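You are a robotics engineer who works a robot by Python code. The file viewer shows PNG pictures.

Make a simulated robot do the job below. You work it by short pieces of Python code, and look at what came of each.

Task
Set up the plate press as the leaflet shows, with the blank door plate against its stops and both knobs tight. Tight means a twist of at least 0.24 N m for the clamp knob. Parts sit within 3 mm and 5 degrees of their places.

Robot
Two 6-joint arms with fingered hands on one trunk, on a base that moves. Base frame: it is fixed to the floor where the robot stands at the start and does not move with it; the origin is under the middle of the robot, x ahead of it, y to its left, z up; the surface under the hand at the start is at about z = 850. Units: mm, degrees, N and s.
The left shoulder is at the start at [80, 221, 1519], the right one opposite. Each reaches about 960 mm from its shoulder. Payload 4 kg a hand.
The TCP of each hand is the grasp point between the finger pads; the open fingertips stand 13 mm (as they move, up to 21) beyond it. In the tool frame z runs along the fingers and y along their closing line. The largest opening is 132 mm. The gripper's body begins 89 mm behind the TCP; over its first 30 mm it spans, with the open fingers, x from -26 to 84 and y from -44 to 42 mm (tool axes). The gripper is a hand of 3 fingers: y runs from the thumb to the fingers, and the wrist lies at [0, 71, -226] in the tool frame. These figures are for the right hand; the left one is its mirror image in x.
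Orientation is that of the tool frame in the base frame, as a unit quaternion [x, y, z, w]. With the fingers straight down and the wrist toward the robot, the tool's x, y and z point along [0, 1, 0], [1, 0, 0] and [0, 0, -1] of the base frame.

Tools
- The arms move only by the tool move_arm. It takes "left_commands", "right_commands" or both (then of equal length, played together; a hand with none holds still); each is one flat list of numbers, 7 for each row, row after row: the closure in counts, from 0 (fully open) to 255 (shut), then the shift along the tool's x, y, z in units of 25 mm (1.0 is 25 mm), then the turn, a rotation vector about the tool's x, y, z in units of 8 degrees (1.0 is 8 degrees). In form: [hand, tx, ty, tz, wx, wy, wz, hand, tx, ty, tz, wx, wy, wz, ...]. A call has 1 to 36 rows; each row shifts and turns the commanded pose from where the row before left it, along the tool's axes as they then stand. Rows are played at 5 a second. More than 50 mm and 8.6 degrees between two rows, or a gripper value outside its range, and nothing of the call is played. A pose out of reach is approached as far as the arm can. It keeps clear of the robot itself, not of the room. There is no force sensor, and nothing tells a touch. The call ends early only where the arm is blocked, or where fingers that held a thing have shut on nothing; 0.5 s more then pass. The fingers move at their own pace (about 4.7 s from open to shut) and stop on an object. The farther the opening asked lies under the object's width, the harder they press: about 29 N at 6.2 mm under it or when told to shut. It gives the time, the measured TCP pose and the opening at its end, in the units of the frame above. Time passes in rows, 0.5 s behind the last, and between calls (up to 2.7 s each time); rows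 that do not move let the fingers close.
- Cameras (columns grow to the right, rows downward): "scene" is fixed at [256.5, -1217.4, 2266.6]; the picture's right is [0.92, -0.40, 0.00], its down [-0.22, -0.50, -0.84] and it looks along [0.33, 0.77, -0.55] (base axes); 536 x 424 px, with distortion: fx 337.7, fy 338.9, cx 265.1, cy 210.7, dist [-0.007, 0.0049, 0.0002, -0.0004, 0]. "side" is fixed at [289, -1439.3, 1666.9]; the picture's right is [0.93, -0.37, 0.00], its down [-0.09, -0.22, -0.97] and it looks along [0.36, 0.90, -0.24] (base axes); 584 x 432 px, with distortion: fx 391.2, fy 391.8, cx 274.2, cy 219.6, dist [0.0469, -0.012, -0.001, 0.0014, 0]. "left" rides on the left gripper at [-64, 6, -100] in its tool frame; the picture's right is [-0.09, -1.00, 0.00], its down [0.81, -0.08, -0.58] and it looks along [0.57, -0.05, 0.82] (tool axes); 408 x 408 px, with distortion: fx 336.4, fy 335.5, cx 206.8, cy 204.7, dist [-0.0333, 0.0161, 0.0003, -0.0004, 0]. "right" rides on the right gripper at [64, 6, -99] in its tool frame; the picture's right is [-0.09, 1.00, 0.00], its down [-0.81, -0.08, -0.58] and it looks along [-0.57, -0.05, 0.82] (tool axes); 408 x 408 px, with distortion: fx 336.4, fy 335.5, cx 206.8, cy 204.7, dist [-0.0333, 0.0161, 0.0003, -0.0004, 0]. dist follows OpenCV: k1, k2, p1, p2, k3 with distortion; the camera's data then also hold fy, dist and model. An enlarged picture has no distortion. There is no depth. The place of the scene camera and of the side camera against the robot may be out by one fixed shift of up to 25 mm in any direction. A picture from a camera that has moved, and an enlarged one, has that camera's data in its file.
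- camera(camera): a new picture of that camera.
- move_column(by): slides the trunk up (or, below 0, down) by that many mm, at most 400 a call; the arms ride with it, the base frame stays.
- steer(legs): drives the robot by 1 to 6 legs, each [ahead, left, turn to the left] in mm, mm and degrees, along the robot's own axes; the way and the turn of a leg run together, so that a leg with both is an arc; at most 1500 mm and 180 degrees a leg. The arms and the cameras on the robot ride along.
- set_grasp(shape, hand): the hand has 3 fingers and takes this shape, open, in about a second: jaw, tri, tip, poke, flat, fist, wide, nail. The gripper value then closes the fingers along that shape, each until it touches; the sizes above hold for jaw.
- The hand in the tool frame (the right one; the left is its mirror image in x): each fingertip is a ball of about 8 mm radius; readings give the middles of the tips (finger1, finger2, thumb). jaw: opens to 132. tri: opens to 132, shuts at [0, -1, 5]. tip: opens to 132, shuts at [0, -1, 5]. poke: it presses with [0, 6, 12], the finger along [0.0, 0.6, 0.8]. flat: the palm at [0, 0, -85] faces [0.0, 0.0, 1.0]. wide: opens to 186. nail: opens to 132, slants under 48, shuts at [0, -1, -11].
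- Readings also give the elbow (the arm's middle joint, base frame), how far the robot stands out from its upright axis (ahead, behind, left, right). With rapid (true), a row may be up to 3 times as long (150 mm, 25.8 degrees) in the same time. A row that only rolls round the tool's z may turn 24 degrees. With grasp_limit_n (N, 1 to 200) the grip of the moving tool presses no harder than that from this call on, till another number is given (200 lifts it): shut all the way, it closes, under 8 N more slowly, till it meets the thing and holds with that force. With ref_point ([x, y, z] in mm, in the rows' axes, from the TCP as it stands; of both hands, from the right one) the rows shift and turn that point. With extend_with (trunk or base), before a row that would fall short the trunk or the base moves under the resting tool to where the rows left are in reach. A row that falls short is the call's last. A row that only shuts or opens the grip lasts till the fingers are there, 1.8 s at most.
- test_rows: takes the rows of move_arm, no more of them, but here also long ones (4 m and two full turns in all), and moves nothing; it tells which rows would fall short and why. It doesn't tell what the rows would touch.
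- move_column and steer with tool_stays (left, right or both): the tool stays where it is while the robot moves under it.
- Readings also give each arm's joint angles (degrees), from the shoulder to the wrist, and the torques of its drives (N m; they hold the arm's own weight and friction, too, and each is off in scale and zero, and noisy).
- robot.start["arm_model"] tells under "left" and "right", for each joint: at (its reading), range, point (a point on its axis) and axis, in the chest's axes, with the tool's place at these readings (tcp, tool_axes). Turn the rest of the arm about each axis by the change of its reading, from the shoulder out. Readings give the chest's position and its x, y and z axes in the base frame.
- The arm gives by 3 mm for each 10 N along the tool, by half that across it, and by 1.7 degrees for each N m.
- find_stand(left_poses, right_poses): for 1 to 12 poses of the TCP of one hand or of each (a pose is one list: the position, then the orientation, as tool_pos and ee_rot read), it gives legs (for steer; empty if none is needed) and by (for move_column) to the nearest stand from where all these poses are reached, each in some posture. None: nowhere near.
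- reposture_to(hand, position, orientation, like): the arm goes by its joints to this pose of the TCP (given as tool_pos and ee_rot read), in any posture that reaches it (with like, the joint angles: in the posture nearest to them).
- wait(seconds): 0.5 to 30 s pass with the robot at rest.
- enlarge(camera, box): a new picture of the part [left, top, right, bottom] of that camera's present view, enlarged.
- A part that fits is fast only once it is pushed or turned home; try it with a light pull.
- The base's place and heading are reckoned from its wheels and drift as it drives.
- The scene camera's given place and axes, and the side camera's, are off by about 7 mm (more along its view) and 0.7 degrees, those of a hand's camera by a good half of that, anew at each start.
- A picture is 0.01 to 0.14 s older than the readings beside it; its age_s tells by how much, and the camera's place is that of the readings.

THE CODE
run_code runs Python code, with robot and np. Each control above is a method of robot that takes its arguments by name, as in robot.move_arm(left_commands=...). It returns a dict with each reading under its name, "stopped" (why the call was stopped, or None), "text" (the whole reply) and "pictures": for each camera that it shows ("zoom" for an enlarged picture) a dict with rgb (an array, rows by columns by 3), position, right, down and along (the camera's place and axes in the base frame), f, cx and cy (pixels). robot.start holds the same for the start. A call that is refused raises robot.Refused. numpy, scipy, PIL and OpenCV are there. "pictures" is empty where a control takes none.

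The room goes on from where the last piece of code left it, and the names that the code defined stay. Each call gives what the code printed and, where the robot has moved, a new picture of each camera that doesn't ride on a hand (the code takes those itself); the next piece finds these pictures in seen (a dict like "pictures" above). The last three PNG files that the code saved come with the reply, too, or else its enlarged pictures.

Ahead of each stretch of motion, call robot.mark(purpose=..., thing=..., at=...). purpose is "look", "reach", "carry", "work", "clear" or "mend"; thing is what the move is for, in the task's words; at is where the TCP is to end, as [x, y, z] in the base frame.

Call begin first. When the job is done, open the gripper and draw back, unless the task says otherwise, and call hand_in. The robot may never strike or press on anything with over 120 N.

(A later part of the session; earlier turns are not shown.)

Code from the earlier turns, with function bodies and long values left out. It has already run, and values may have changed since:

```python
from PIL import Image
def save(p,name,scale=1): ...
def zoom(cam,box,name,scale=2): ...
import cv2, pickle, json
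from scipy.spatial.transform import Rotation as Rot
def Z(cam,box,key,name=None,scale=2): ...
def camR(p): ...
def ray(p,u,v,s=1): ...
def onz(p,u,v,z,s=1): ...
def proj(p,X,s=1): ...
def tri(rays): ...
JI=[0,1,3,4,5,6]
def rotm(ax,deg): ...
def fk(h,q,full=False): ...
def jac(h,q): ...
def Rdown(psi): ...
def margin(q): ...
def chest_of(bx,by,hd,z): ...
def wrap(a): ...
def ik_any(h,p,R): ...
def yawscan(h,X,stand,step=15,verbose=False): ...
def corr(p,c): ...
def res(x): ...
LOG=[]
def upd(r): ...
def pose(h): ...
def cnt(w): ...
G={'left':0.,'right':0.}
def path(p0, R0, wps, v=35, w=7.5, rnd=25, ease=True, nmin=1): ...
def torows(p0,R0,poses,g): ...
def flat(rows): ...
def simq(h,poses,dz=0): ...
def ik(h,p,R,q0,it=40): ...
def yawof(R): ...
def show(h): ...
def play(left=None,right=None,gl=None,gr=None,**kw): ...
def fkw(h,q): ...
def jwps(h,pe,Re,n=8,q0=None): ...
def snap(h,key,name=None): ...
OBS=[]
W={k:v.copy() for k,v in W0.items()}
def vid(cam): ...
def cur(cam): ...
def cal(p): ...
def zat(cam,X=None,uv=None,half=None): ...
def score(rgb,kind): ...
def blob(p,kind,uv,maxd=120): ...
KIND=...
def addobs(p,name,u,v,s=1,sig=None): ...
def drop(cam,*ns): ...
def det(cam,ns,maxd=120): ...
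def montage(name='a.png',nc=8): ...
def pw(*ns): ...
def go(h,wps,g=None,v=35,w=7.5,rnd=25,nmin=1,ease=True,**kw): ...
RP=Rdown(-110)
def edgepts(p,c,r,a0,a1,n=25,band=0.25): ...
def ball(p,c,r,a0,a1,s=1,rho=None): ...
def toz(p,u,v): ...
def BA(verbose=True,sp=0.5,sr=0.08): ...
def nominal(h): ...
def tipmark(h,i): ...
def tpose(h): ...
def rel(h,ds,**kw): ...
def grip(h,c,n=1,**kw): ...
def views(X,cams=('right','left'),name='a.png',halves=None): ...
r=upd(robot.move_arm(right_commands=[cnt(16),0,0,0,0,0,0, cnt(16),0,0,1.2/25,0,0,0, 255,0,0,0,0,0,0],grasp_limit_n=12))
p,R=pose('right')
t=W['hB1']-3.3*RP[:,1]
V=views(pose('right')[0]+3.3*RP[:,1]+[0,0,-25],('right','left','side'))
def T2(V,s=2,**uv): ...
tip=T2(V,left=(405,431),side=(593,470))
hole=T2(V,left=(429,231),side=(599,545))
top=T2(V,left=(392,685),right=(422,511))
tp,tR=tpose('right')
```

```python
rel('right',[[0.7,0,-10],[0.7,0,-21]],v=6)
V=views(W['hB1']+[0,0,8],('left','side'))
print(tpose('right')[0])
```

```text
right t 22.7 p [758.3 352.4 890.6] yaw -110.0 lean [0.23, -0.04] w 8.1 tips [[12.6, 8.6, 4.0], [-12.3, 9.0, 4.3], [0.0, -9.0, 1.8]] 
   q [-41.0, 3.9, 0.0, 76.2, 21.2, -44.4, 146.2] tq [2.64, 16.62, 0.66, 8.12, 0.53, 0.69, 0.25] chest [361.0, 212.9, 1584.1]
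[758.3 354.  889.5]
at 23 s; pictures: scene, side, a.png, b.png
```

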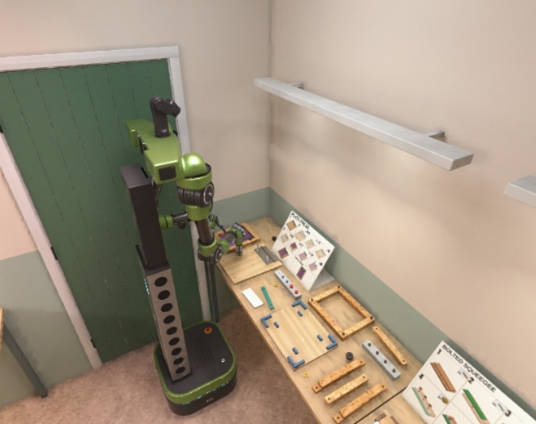

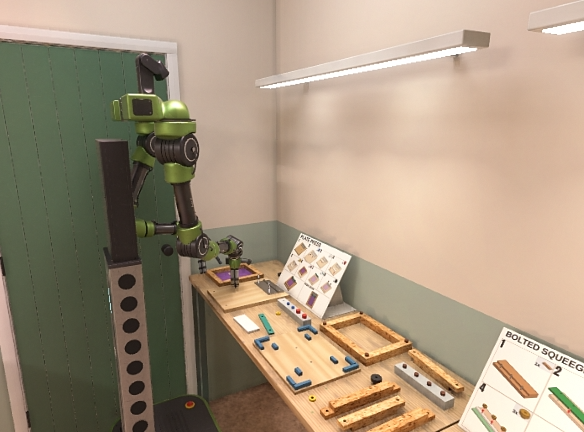

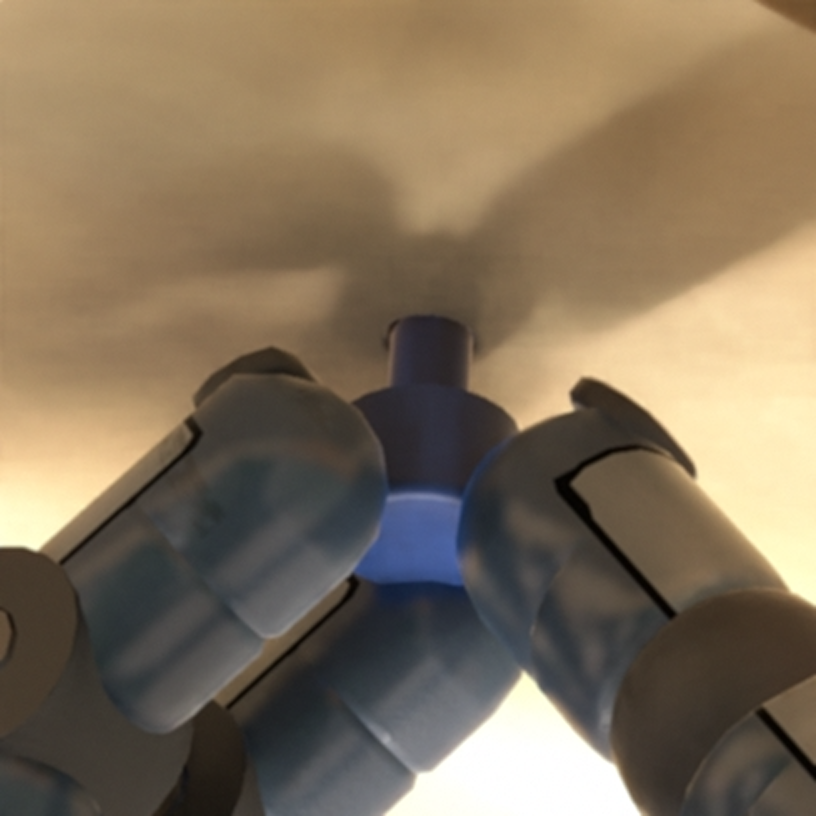

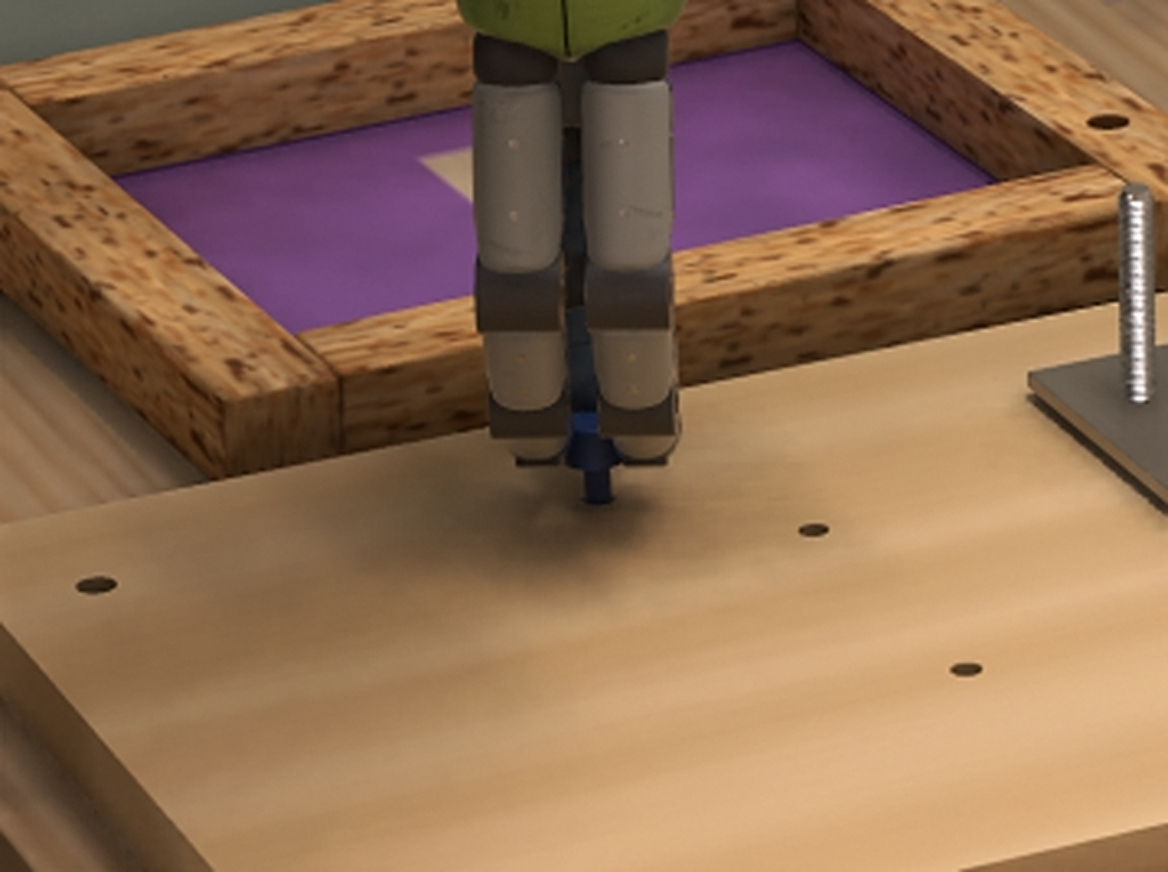

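```python
def force(h,a,b):
    # outer force on the tool from the change of the torques between two logged readings
    q=np.array(b[h+'_joint angles'])[JI]; J,p,R=jac(h,q); Rc=np.array(b['chest axes']).T
    dt=(np.array(b[h+'_joint torques'])-np.array(a[h+'_joint torques']))[JI]; sg=np.array([.6,1.2,.8,.1,.12,.08])
    return Rc@np.linalg.lstsq(-J[:3].T/1000/sg[:,None],dt/sg,rcond=None)[0]
ref=LOG[-1]
robot.mark(purpose='work',thing='blue stop pin',at=[758,353.5,880])
rel('right',[[0,0,-11]],v=3)
V=views(W['hB1']+[0,0,8],('left','right'))
print(tpose('right')[0],force('right',ref,LOG[-1]))
```

```text
right t 24.3 p [757.7 353.6 880.7] yaw -109.9 lean [0.23, -0.04] w 8.5 tips [[12.6, 8.6, 4.0], [-12.3, 9.0, 4.3], [0.0, -9.0, 1.8]] 
   q [-41.0, 4.4, 0.0, 73.9, 21.9, -42.7, 145.2] tq [0.98, 14.11, 0.19, 5.85, 0.63, 0.67, 0.43] chest [361.2, 213.6, 1584.1]
[757.5 353.3 881.8] [-0.2 -3.2  8.6]
at 24 s; pictures: scene, side, a.png, b.png
```

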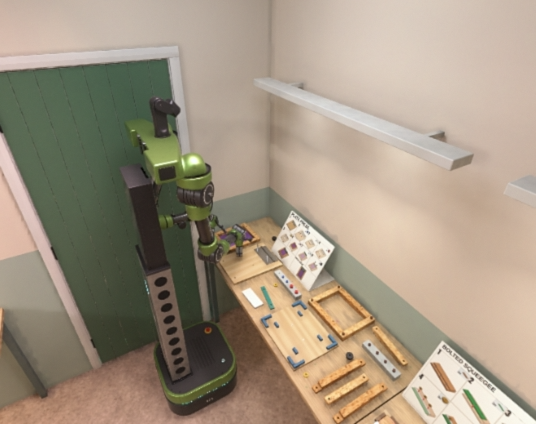

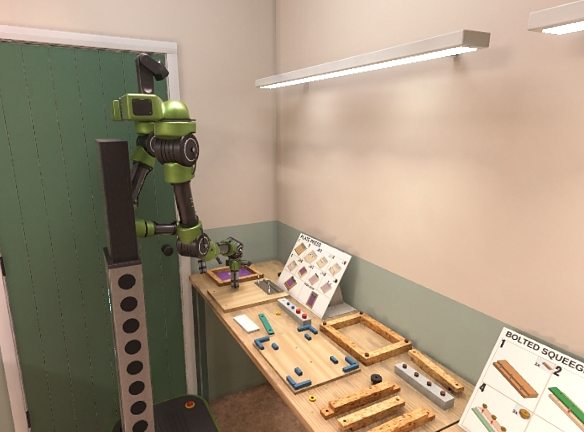

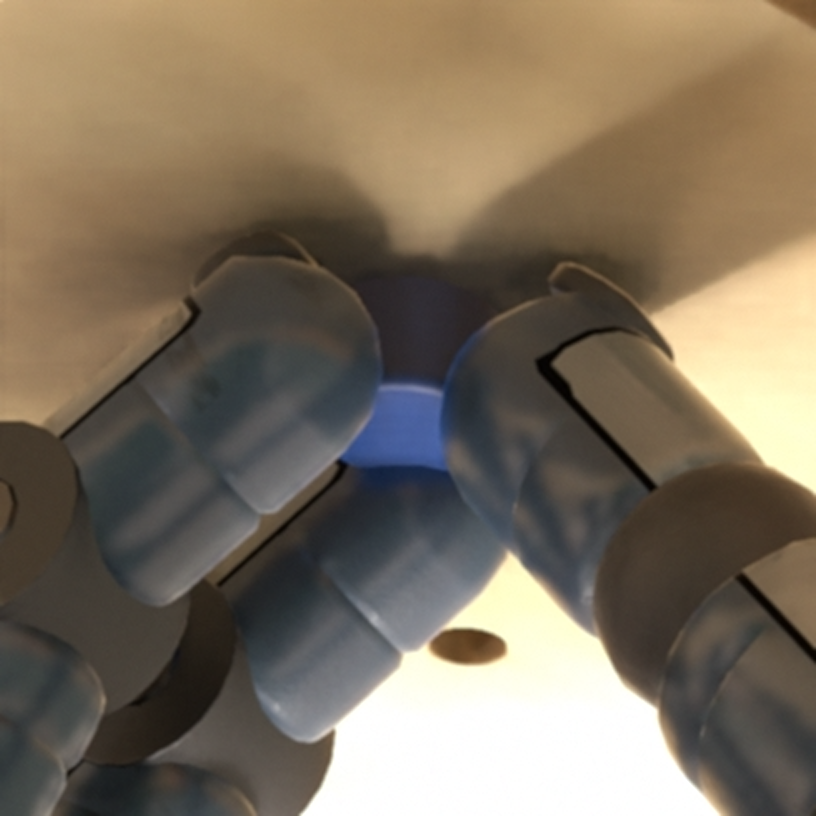

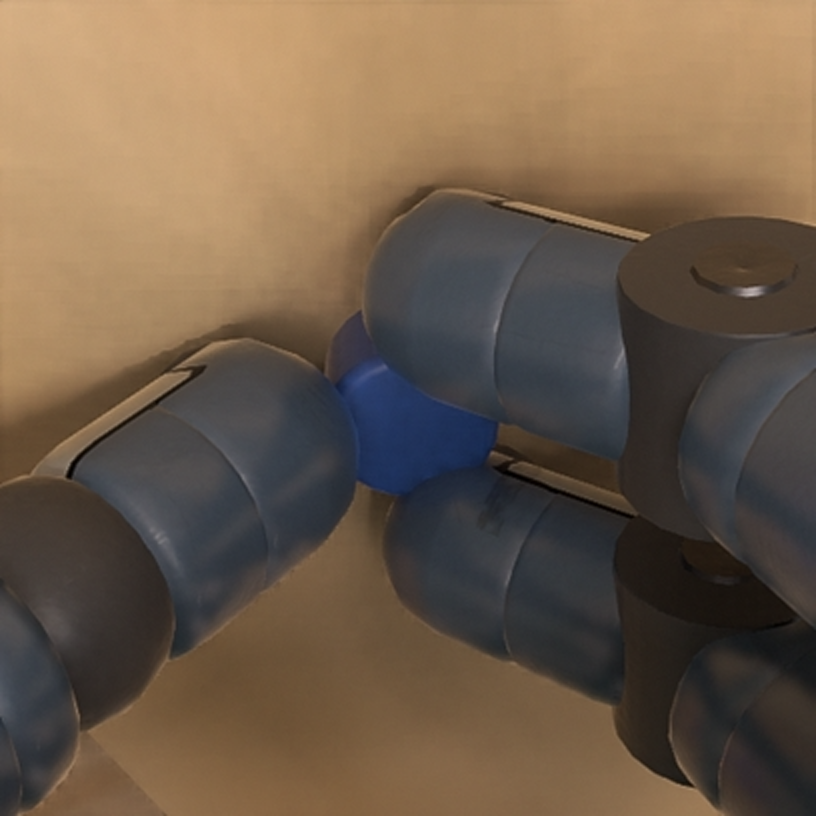

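```python
rel('right',[[0,0,5.2]],v=3)
V=views(W['hB1']+[0,0,8],('left','right'))
print(tpose('right')[0],force('right',ref,LOG[-1]))
```

```text
right t 25.7 p [756.9 353.6 885.6] yaw -109.9 lean [0.13, 0.09] w 5.7 tips [[11.8, 9.5, 4.2], [-12.4, 7.3, 4.2], [0.5, -6.9, 2.3]] 
   q [-41.0, 4.1, 0.0, 74.9, 21.7, -43.5, 145.5] tq [1.84, 14.0, 0.56, 7.63, 0.63, 0.32, 0.43] chest [361.3, 213.7, 1584.1]
[757.9 353.6 885.1] [1.6 0.3 1.4]
at 26 s; pictures: scene, side, a.png, b.png
```

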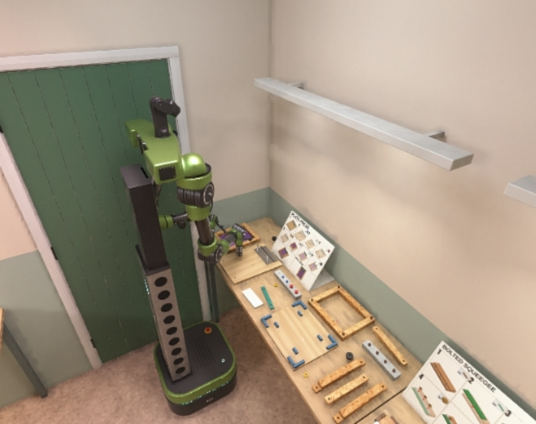

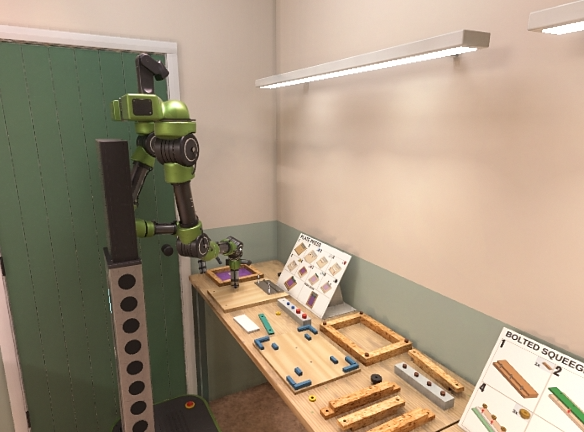

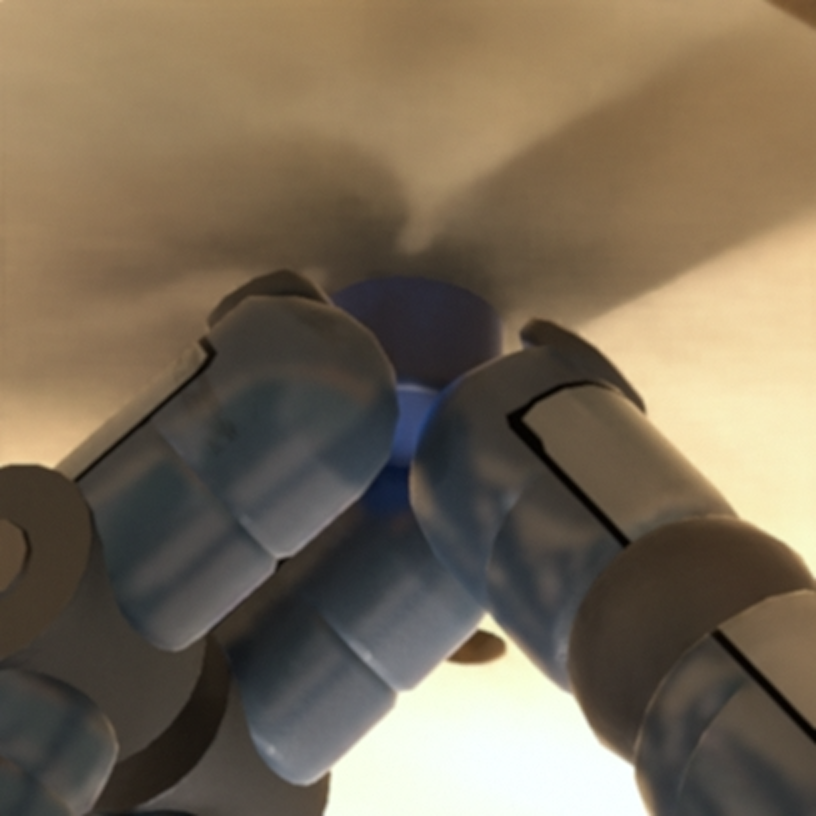

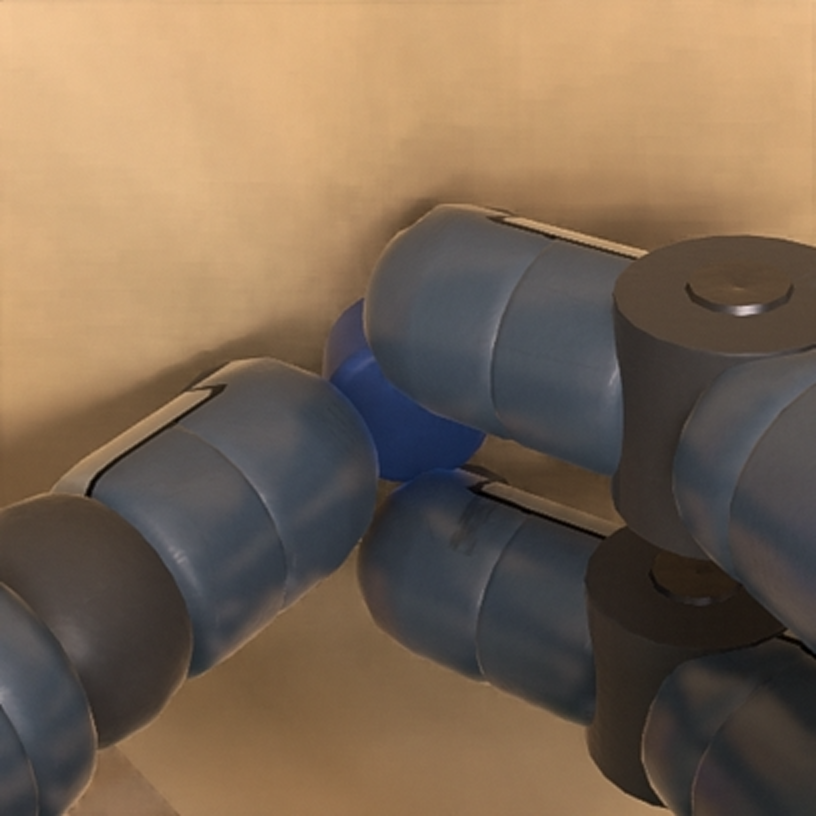

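```python
def meas(h):
    a,Ra=pose(h); b,Rb_=tpose(h); return 0.35*a+0.65*b,Rot.from_matrix([Ra,Rb_]).mean().as_matrix()
CMD={'left':meas('left'),'right':(np.array([757.9,353.5,884.2]),rotm([0,1,0],-0.15)@Rdown(-109.95))}
def play(left=None,right=None,gl=None,gr=None,free=True,test=False,**kw):
    n=max(len(left or []),len(right or [])); a={};gs={}
    for h,ps,g in(('left',left,gl),('right',right,gr)):
        if ps is None: continue
        g=G[h] if g is None else g
        ps=list(ps)+[ps[-1]]*(n-len(ps))
        if hasattr(g,'__len__'): g=list(g)+[g[-1]]*(n-len(g))
        rows=torows(*CMD[h],ps,g); a[h+'_commands']=flat(rows); gs[h]=rows[-1][0]
    t=robot.test_rows(**a)['text']
    if test: print(n,'rows;',t); return
    if 'fall short' in t and 'extend_with' not in kw: raise RuntimeError(t)
    r=upd(robot.move_arm(**a,**kw)); G.update(gs)
    for h,ps in(('left',left),('right',right)):
        if ps is None: continue
        p,R=ps[-1]; m,Rm=meas(h); dr=Rot.from_matrix(R.T@Rm).as_rotvec(); show(h); print('   meas',m,'off',m-p,np.round(np.degrees(R@dr),2).tolist())
        k=1 if r.get('stopped') else (0.4 if free else 0)
        CMD[h]=(p+k*(m-p),R@Rot.from_rotvec(k*dr).as_matrix())
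    if r.get('stopped'): raise RuntimeError(r['stopped'])
    return r
def go(h,wps,g=None,v=35,w=7.5,rnd=25,nmin=1,ease=True,pre=0,**kw):
    ps=[CMD[h]]*pre+path(*CMD[h],wps,v=v,w=w,rnd=rnd,nmin=nmin,ease=ease)
    return play(**{h:ps,'g'+h[0]:g},**kw)
def rel(h,ds,**kw): return go(h,[(CMD[h][0]+np.array(d,float),None) for d in ds],**kw)
def at(p,z): return np.array([p[0],p[1],z],float)
t=W['b2c']-3*RP[:,1]
robot.mark(purpose='reach',thing='blue stop pin',at=at(t,893).tolist())
go('right',[(at(CMD['right'][0],925),None),(at(t,935),RP),(at(t,907),RP)],g=cnt(22),v=[18,40,15],pre=1)
det('right',['b2c','b3c','r1c']); W['pB1']=W['hB1']+[0,0,4.5]; KIND['pB1']='blue'
for c in('left','side','scene'): det(c,['pB1'])
montage('c.png'); V=views(W['b2c'],('right',))
```

```text
right t 30.2 p [917.3  56.2 906.8] yaw -110.0 lean [0.11, -0.02] w 22.4 tips [[11.9, 19.0, 4.6], [-11.9, 19.7, 5.2], [0.4, -20.2, 5.1]] 
   q [7.0, 9.3, 0.0, 72.2, 39.9, -71.5, 98.9] tq [2.54, 16.97, 0.41, 7.88, 0.65, -0.06, 0.29] chest [363.3, 213.9, 1584.9]
   meas [918.4  56.4 906.4] off [-0.2 -1.4 -0.6] [-0.03, -0.08, -0.06]
at 30 s; pictures: scene, side, c.png, a.png
```

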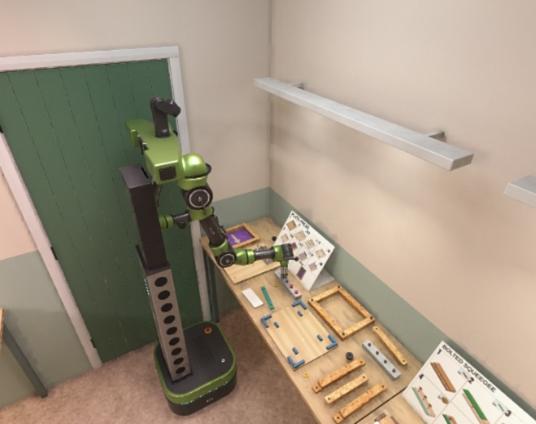

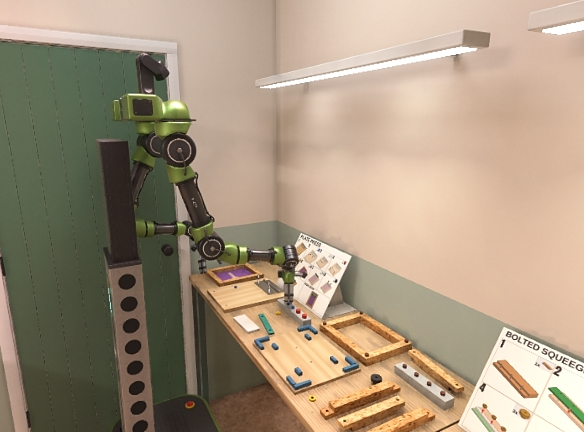

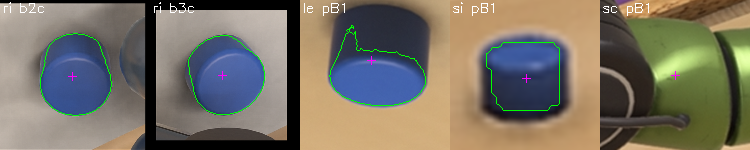

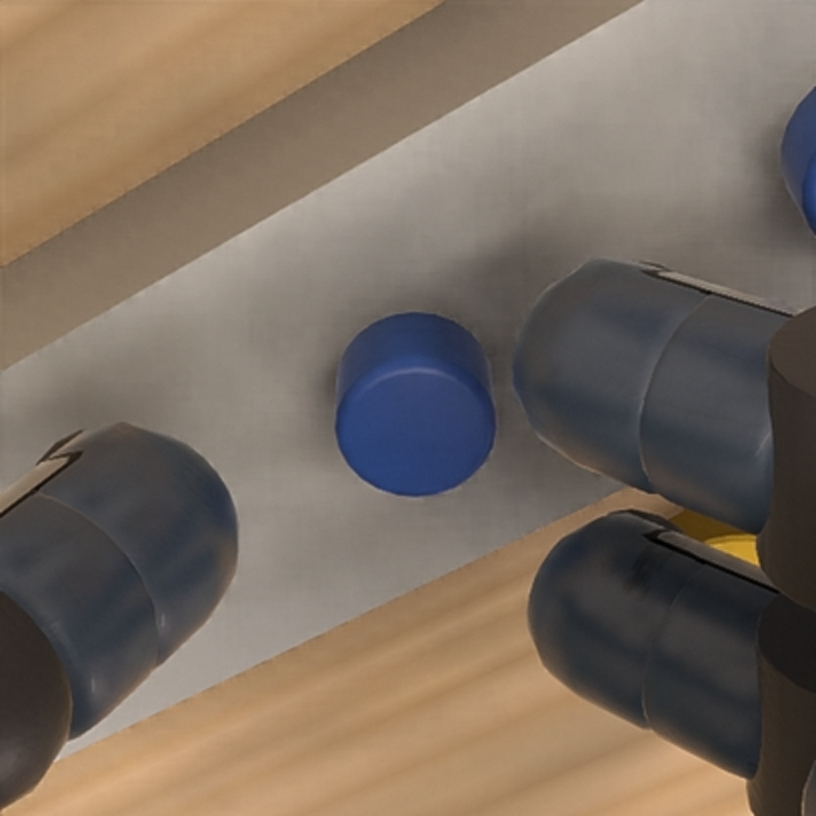

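```python
OBS[:]=[o for o in OBS if o[1]!='pB1']
def seenat(cam,n,z):
    o=[o for o in OBS if o[0]==vid(cam) and o[1]==n][0]; q=cal(cur(cam)); d=camR(q)@np.array([o[2],o[3],1]); return q['position']+d*(z-q['position'][2])/d[2]
def graspin(n,zc,ztcp,yoff,wpre,lim=12,R=RP,h='right'):
    X=seenat(h,n,zc); tp=tpose(h)[0]; d=at(X-yoff*R[:,1],ztcp)-tp; d[2]=ztcp-(tp[2]+CMD[h][0][2])/2; print('seen',X,W[n],'d',d)
    assert np.linalg.norm(d[:2])<5
    p,Rc=CMD[h]; ps=path(p,Rc,[(p+d*[1,1,.5],None),(p+d,None)],v=6); n=len(ps)
    play(**{h:ps+[ps[-1]],'g'+h[0]:[cnt(wpre)]*n+[255]},grasp_limit_n=lim,free=False)
graspin('b2c',884.5,893,3,17)
V=views(W['b2c'],('right','left'))
```

```text
seen [917.6  54.4 884.5] [917.5  54.9 884.5] d [ -0.4   0.7 -13.4]
right t 32.7 p [918.7  57.5 894.1] yaw -110.0 lean [0.21, -0.15] w 3.8 tips [[12.0, 10.4, 4.8], [-11.9, 7.2, 5.4], [0.3, -10.3, 3.6]] 
   q [6.9, 9.8, 0.0, 69.5, 40.4, -69.6, 97.4] tq [3.14, 16.28, 1.6, 5.96, 0.69, -0.08, 0.07] chest [362.8, 213.8, 1584.9]
   meas [918.7  56.6 893.7] off [ 0.6 -1.3  0.4] [-0.12, -0.19, -0.02]
at 33 s; pictures: scene, side, a.png, b.png
```

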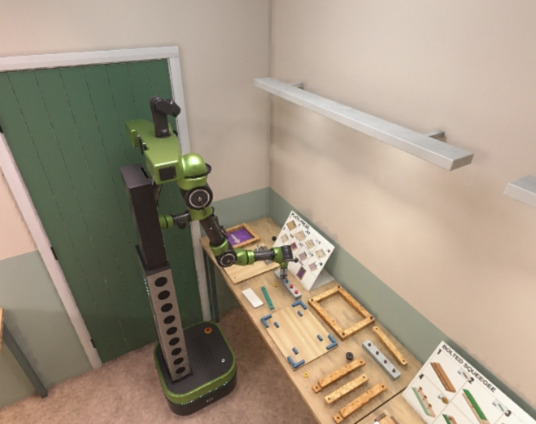

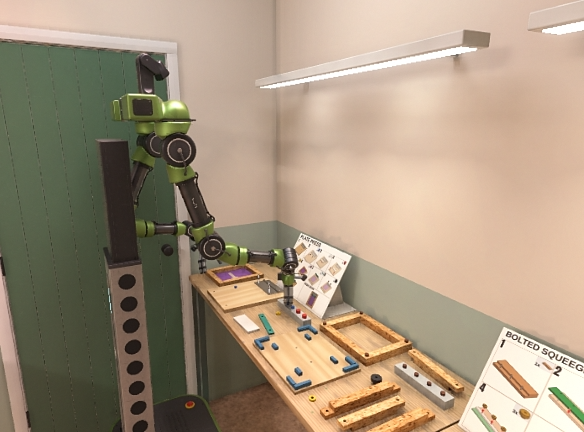

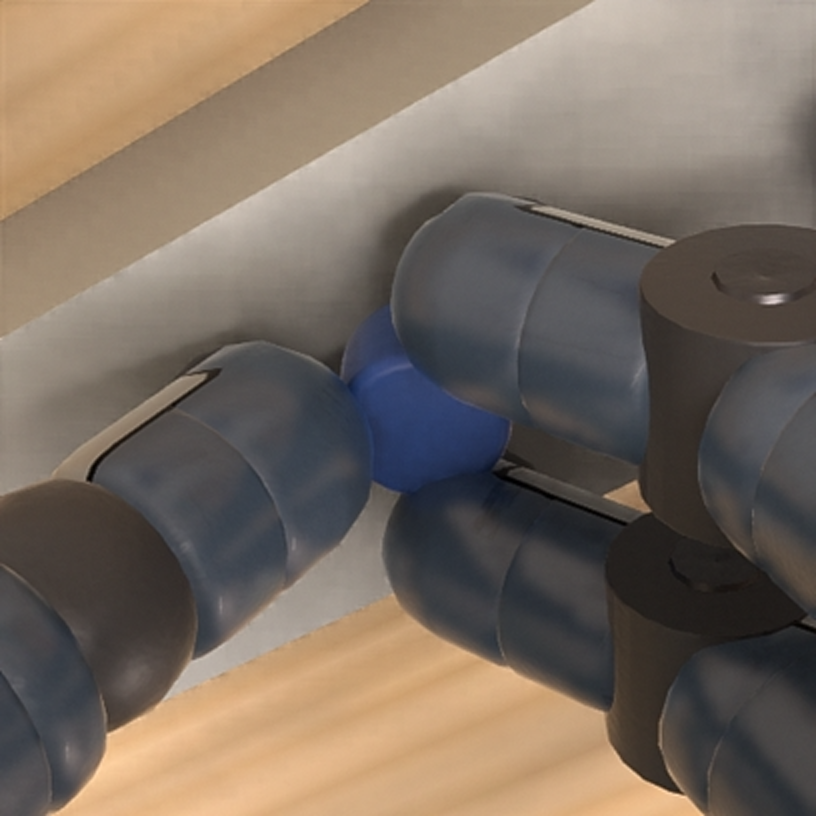

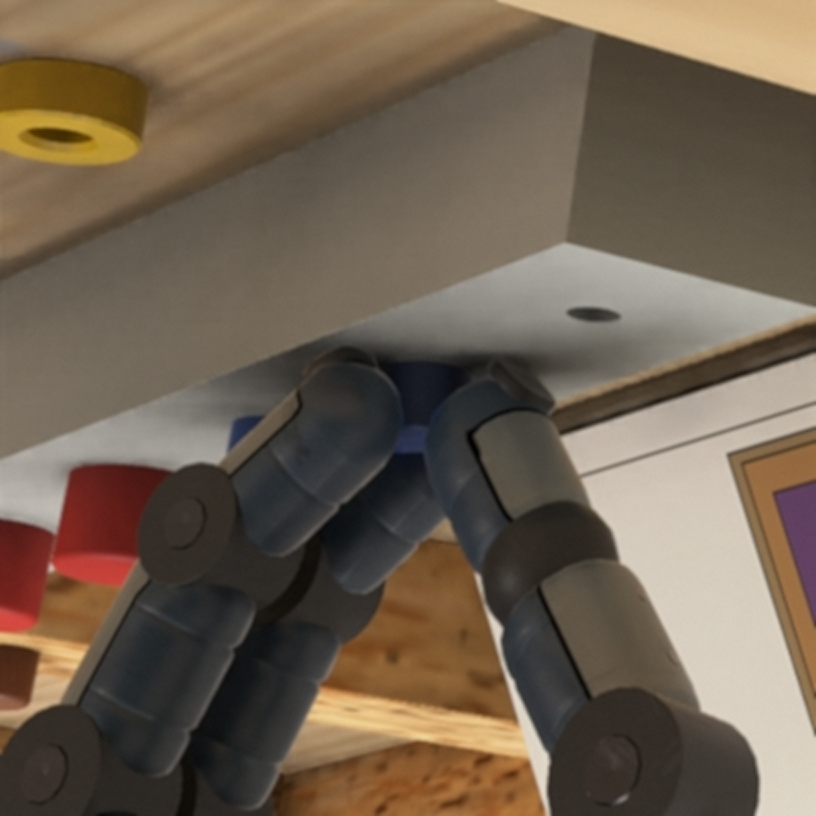

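```python
t=W['hB2']-3.5*RP[:,1]
robot.mark(purpose='carry',thing='blue stop pin',at=at(t,882).tolist())
rel('right',[[0,0,8]],v=4,free=False)
V=views(W['b2c']+[0,0,8],('right','left'))
```

```text
right t 33.8 p [918.   56.7 901.2] yaw -110.0 lean [0.21, -0.15] w 3.8 tips [[12.0, 10.4, 4.8], [-11.9, 7.2, 5.4], [0.1, -8.8, 2.8]] 
   q [6.9, 9.4, 0.0, 71.1, 40.2, -70.7, 98.2] tq [2.75, 17.34, 0.46, 8.52, 0.68, -0.13, 0.26] chest [363.1, 213.9, 1584.9]
   meas [918.1  57.  900.8] off [-0.  -0.9 -0.5] [-0.08, -0.14, -0.01]
at 34 s; pictures: scene, side, a.png, b.png
```

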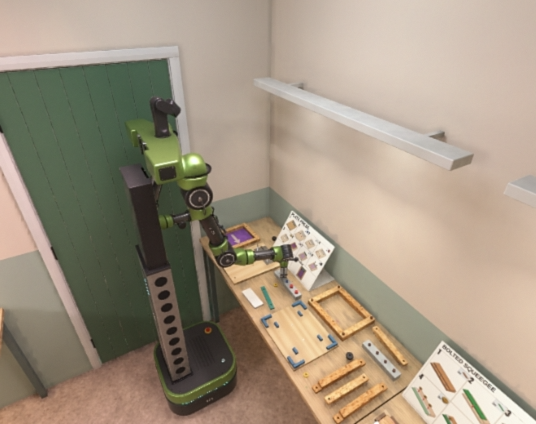

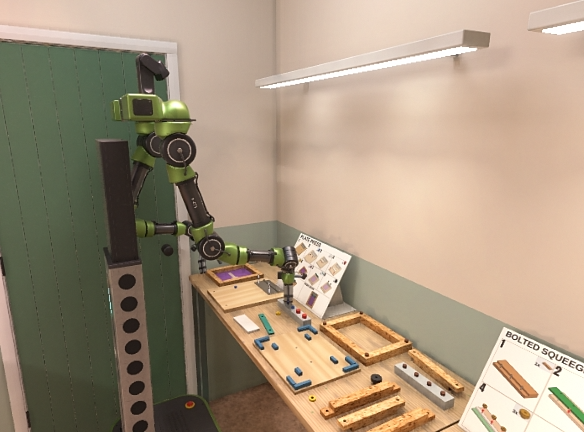

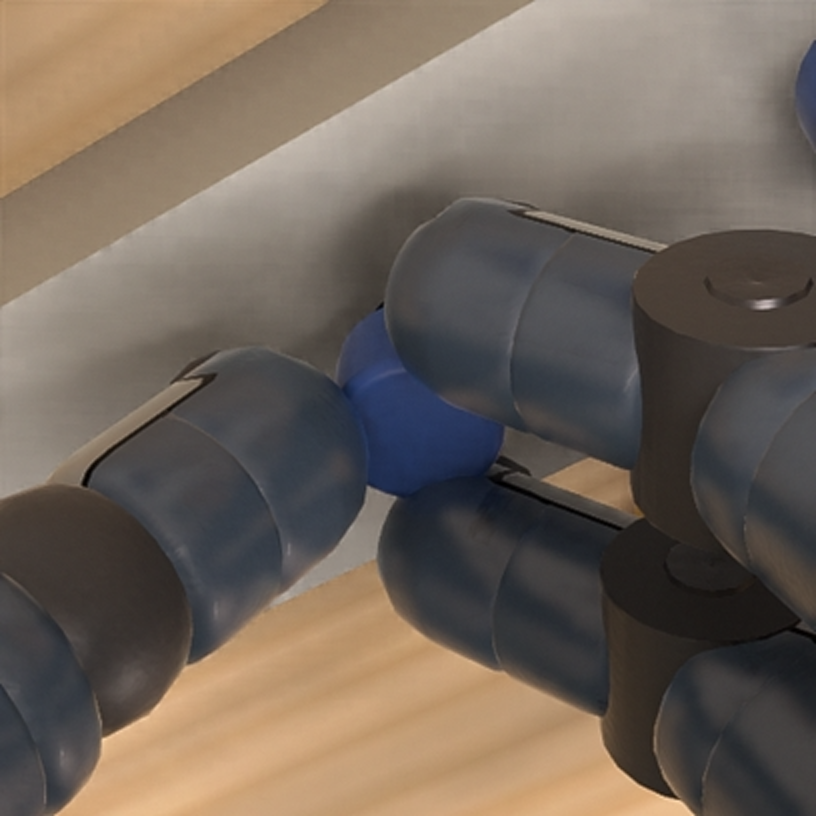

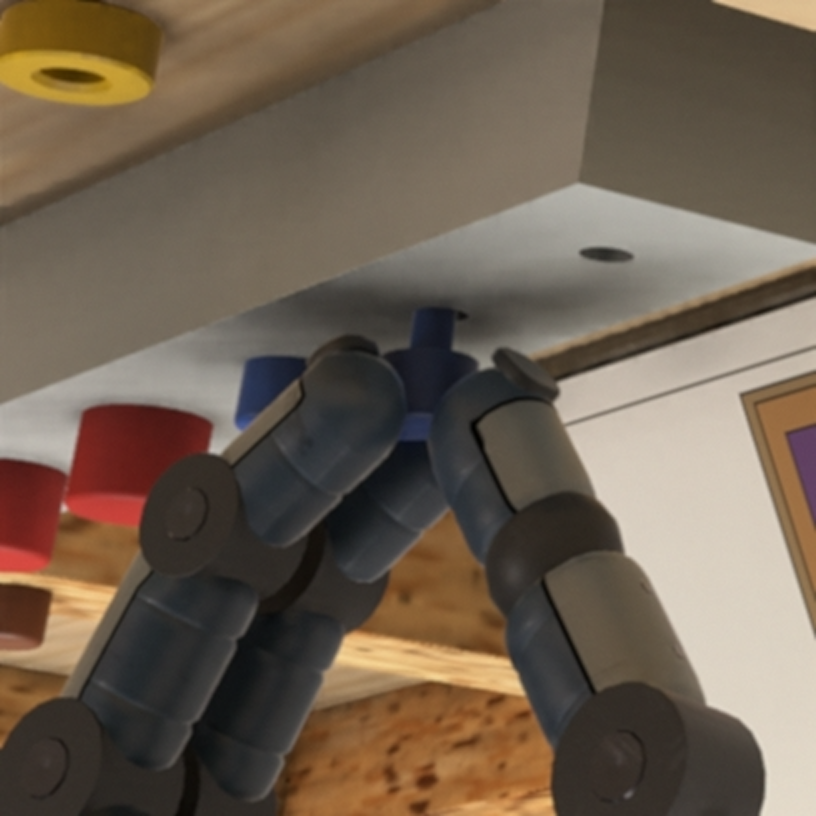

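```python
t=W['hB2']-3.5*RP[:,1]-0.7*RP[:,0]
go('right',[(at(CMD['right'][0],936),None),(at(t+[12,-25,0],930),None),(at(t,903),None)],v=[12,35,15],rnd=18)
V=views(W['hB2']+[0,0,10],('right','left','side'))
```

```text
right t 37.1 p [794.6 319.8 902.8] yaw -110.0 lean [0.09, -0.13] w 3.8 tips [[12.0, 10.4, 4.8], [-11.9, 7.2, 5.4], [0.1, -8.8, 2.8]] 
   q [-33.8, 4.1, 0.0, 78.2, 25.4, -49.3, 138.4] tq [2.91, 16.63, 0.91, 9.47, 0.67, 0.62, 0.16] chest [362.2, 214.9, 1583.6]
   meas [794.7 319.7 903.1] off [-0.2 -0.6  0.1] [-0.16, -0.05, -0.06]
at 37 s; pictures: scene, side, a.png, b.png, c.png
```

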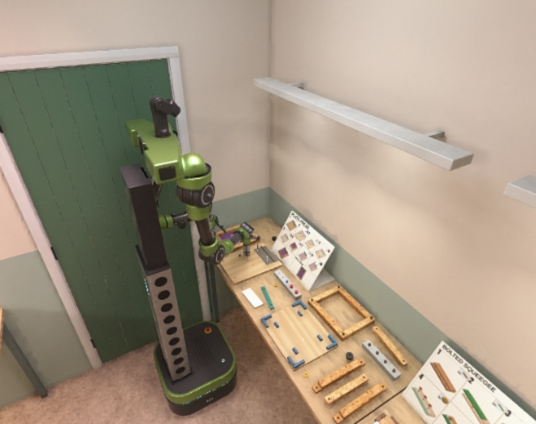

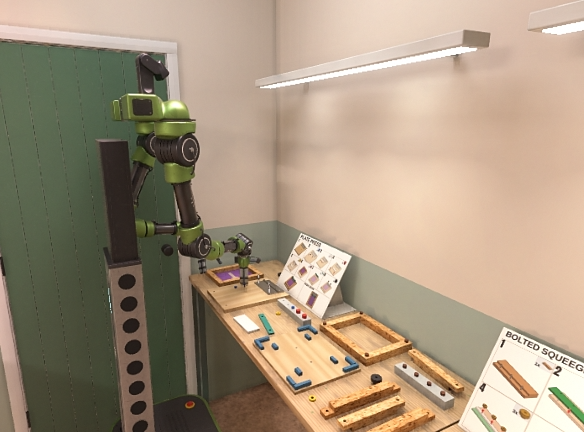

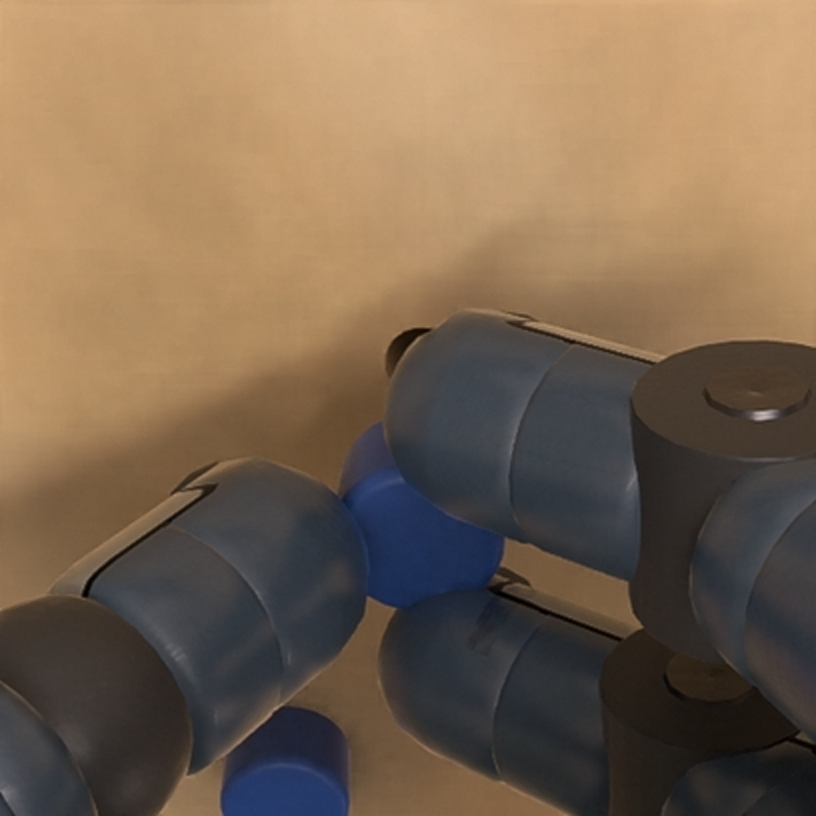

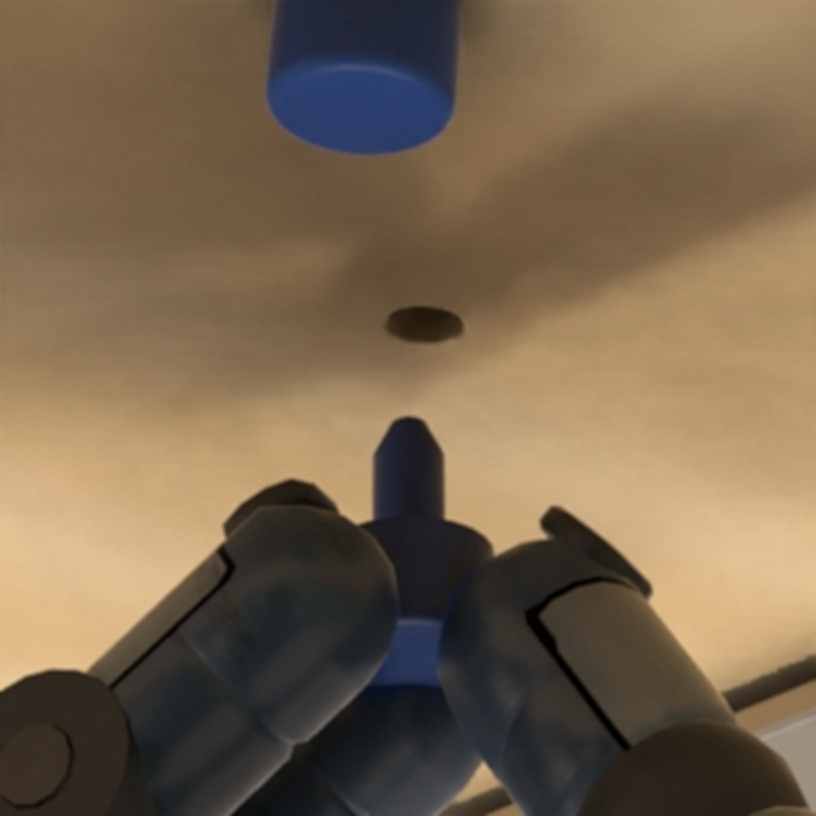

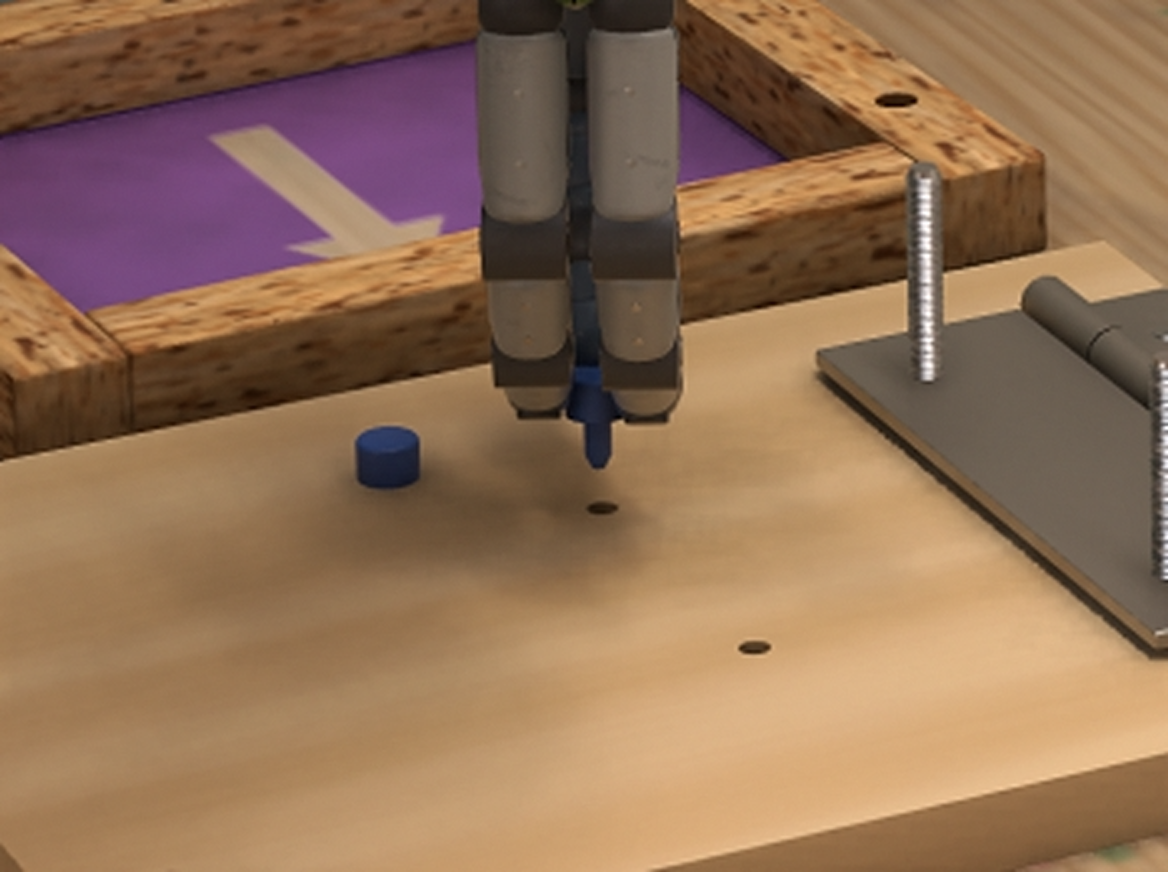

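```python
tip=T2(V,left=(409,427),side=(598.5,465)); hole=T2(V,left=(424.5,324.5),side=(602,507.5)); d=hole[0]-tip[0]; print(tip,hole,d)
assert np.linalg.norm(d[:2])<2.5
rel('right',[d*[1,1,.5],d+[0,0,-5]],v=4,free=False); ref=LOG[-1]
V=views(W['hB2']+[0,0,8],('left',))
```

```text
(array([793.9, 315.6, 878.8]), array([0.6, 0.6])) (array([794.5, 315.8, 868.9]), array([0.7, 0.7])) [ 0.6  0.2 -9.9]
right t 38.7 p [795.6 322.4 888.7] yaw -110.0 lean [0.21, -0.15] w 3.8 tips [[12.0, 10.4, 4.8], [-11.9, 7.2, 5.4], [0.1, -8.8, 2.8]] 
   q [-33.8, 4.9, 0.0, 74.8, 26.5, -46.9, 136.8] tq [3.21, 15.69, 0.15, 8.27, 0.53, 0.67, 0.23] chest [362.2, 214.7, 1583.6]
   meas [795.9 321.3 889. ] off [0.4 1.1 0.8] [-0.03, -0.14, 0.01]
at 39 s; pictures: scene, side, a.png
```

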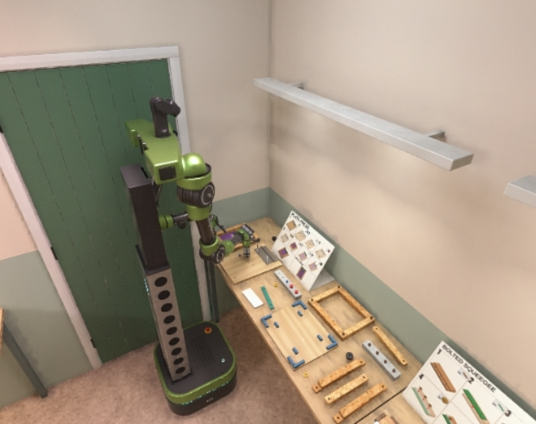

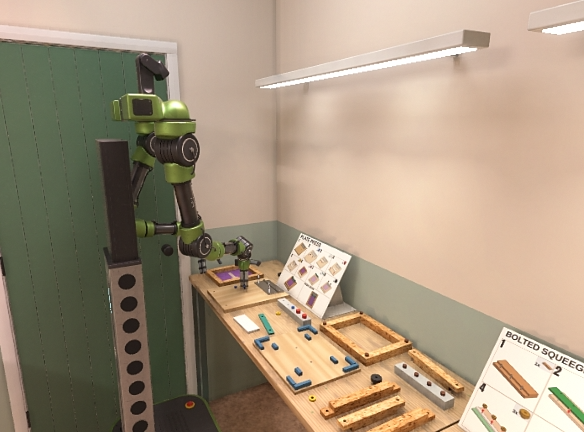

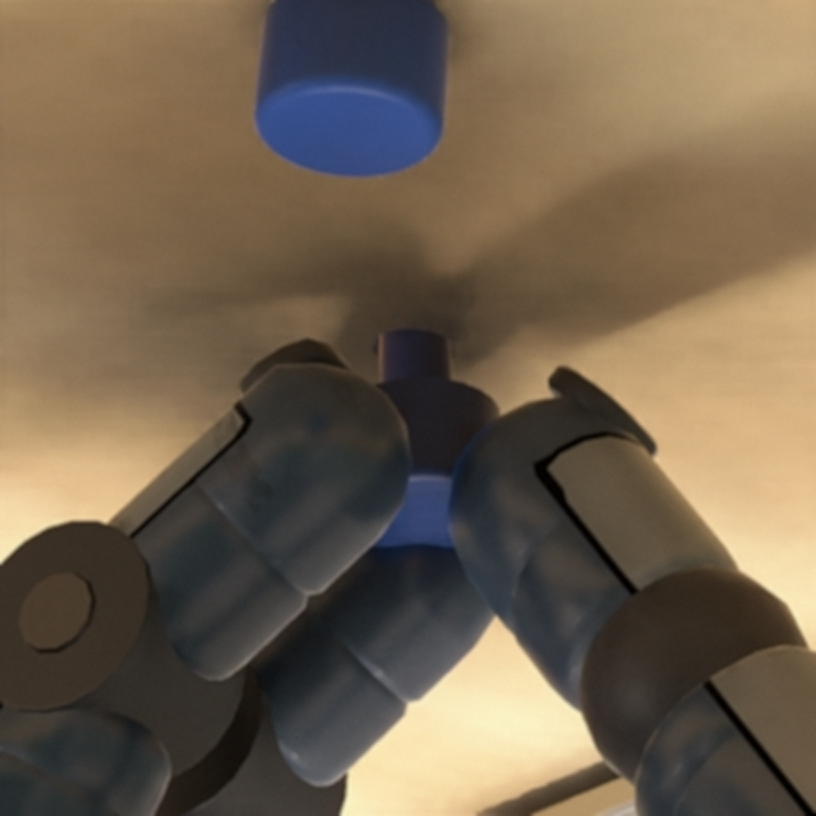

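```python
def presspull(hn,d,up=5.2,thing='blue stop pin',cam='left'):
    robot.mark(purpose='work',thing=thing,at=(CMD['right'][0]+d).tolist())
    d=np.array(d,float); rel('right',[d*[1,1,.4],d],v=3,free=False); print('F',force('right',ref,LOG[-1]))
    uv=proj(cal(cur(cam)),W[hn]+[0,0,8])[0]; hf=25 if cam!='left' else None; a=zat(cam,uv=uv,half=hf)
    rel('right',[[0,0,up]],v=3,free=False); print('F',force('right',ref,LOG[-1]))
    b=zat(cam,uv=uv,half=hf); Image.fromarray(cv2.resize(np.hstack([a['rgb'],b['rgb']]),None,fx=1.6,fy=1.6)).save('a.png')
presspull('hB2',[-0.5,-0.6,-10])
```

```text
right t 40.0 p [796.2 319.9 882.2] yaw -110.0 lean [0.23, -0.04] w 4.3 tips [[13.2, 8.7, 5.5], [-11.9, 7.2, 5.4], [0.1, -8.8, 2.8]] 
   q [-33.7, 5.1, 0.0, 73.1, 27.1, -45.6, 135.8] tq [2.31, 14.32, 0.38, 5.48, 0.67, 0.42, 0.41] chest [361.2, 212.5, 1584.9]
   meas [796.  319.7 881.9] off [1.  0.1 3.8] [-0.0, -0.2, -0.02]
F [ 0.6 -2.   6.7]
right t 41.0 p [795.3 320.  882.1] yaw -110.0 lean [0.09, -0.13] w 4.1 tips [[12.0, 10.1, 4.1], [-11.9, 7.2, 5.4], [0.1, -8.8, 2.8]] 
   q [-33.7, 4.9, 0.0, 73.6, 27.0, -46.0, 136.0] tq [2.43, 16.74, 0.26, 9.87, 0.98, 0.22, 0.35] chest [362.4, 213.0, 1584.3]
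   meas [795.6 319.1 882.8] off [ 0.6 -0.5 -0.5] [-0.03, -0.03, 0.0]
F [ 3.1  1.3 -6.8]
at 41 s; pictures: scene, side, a.png
```

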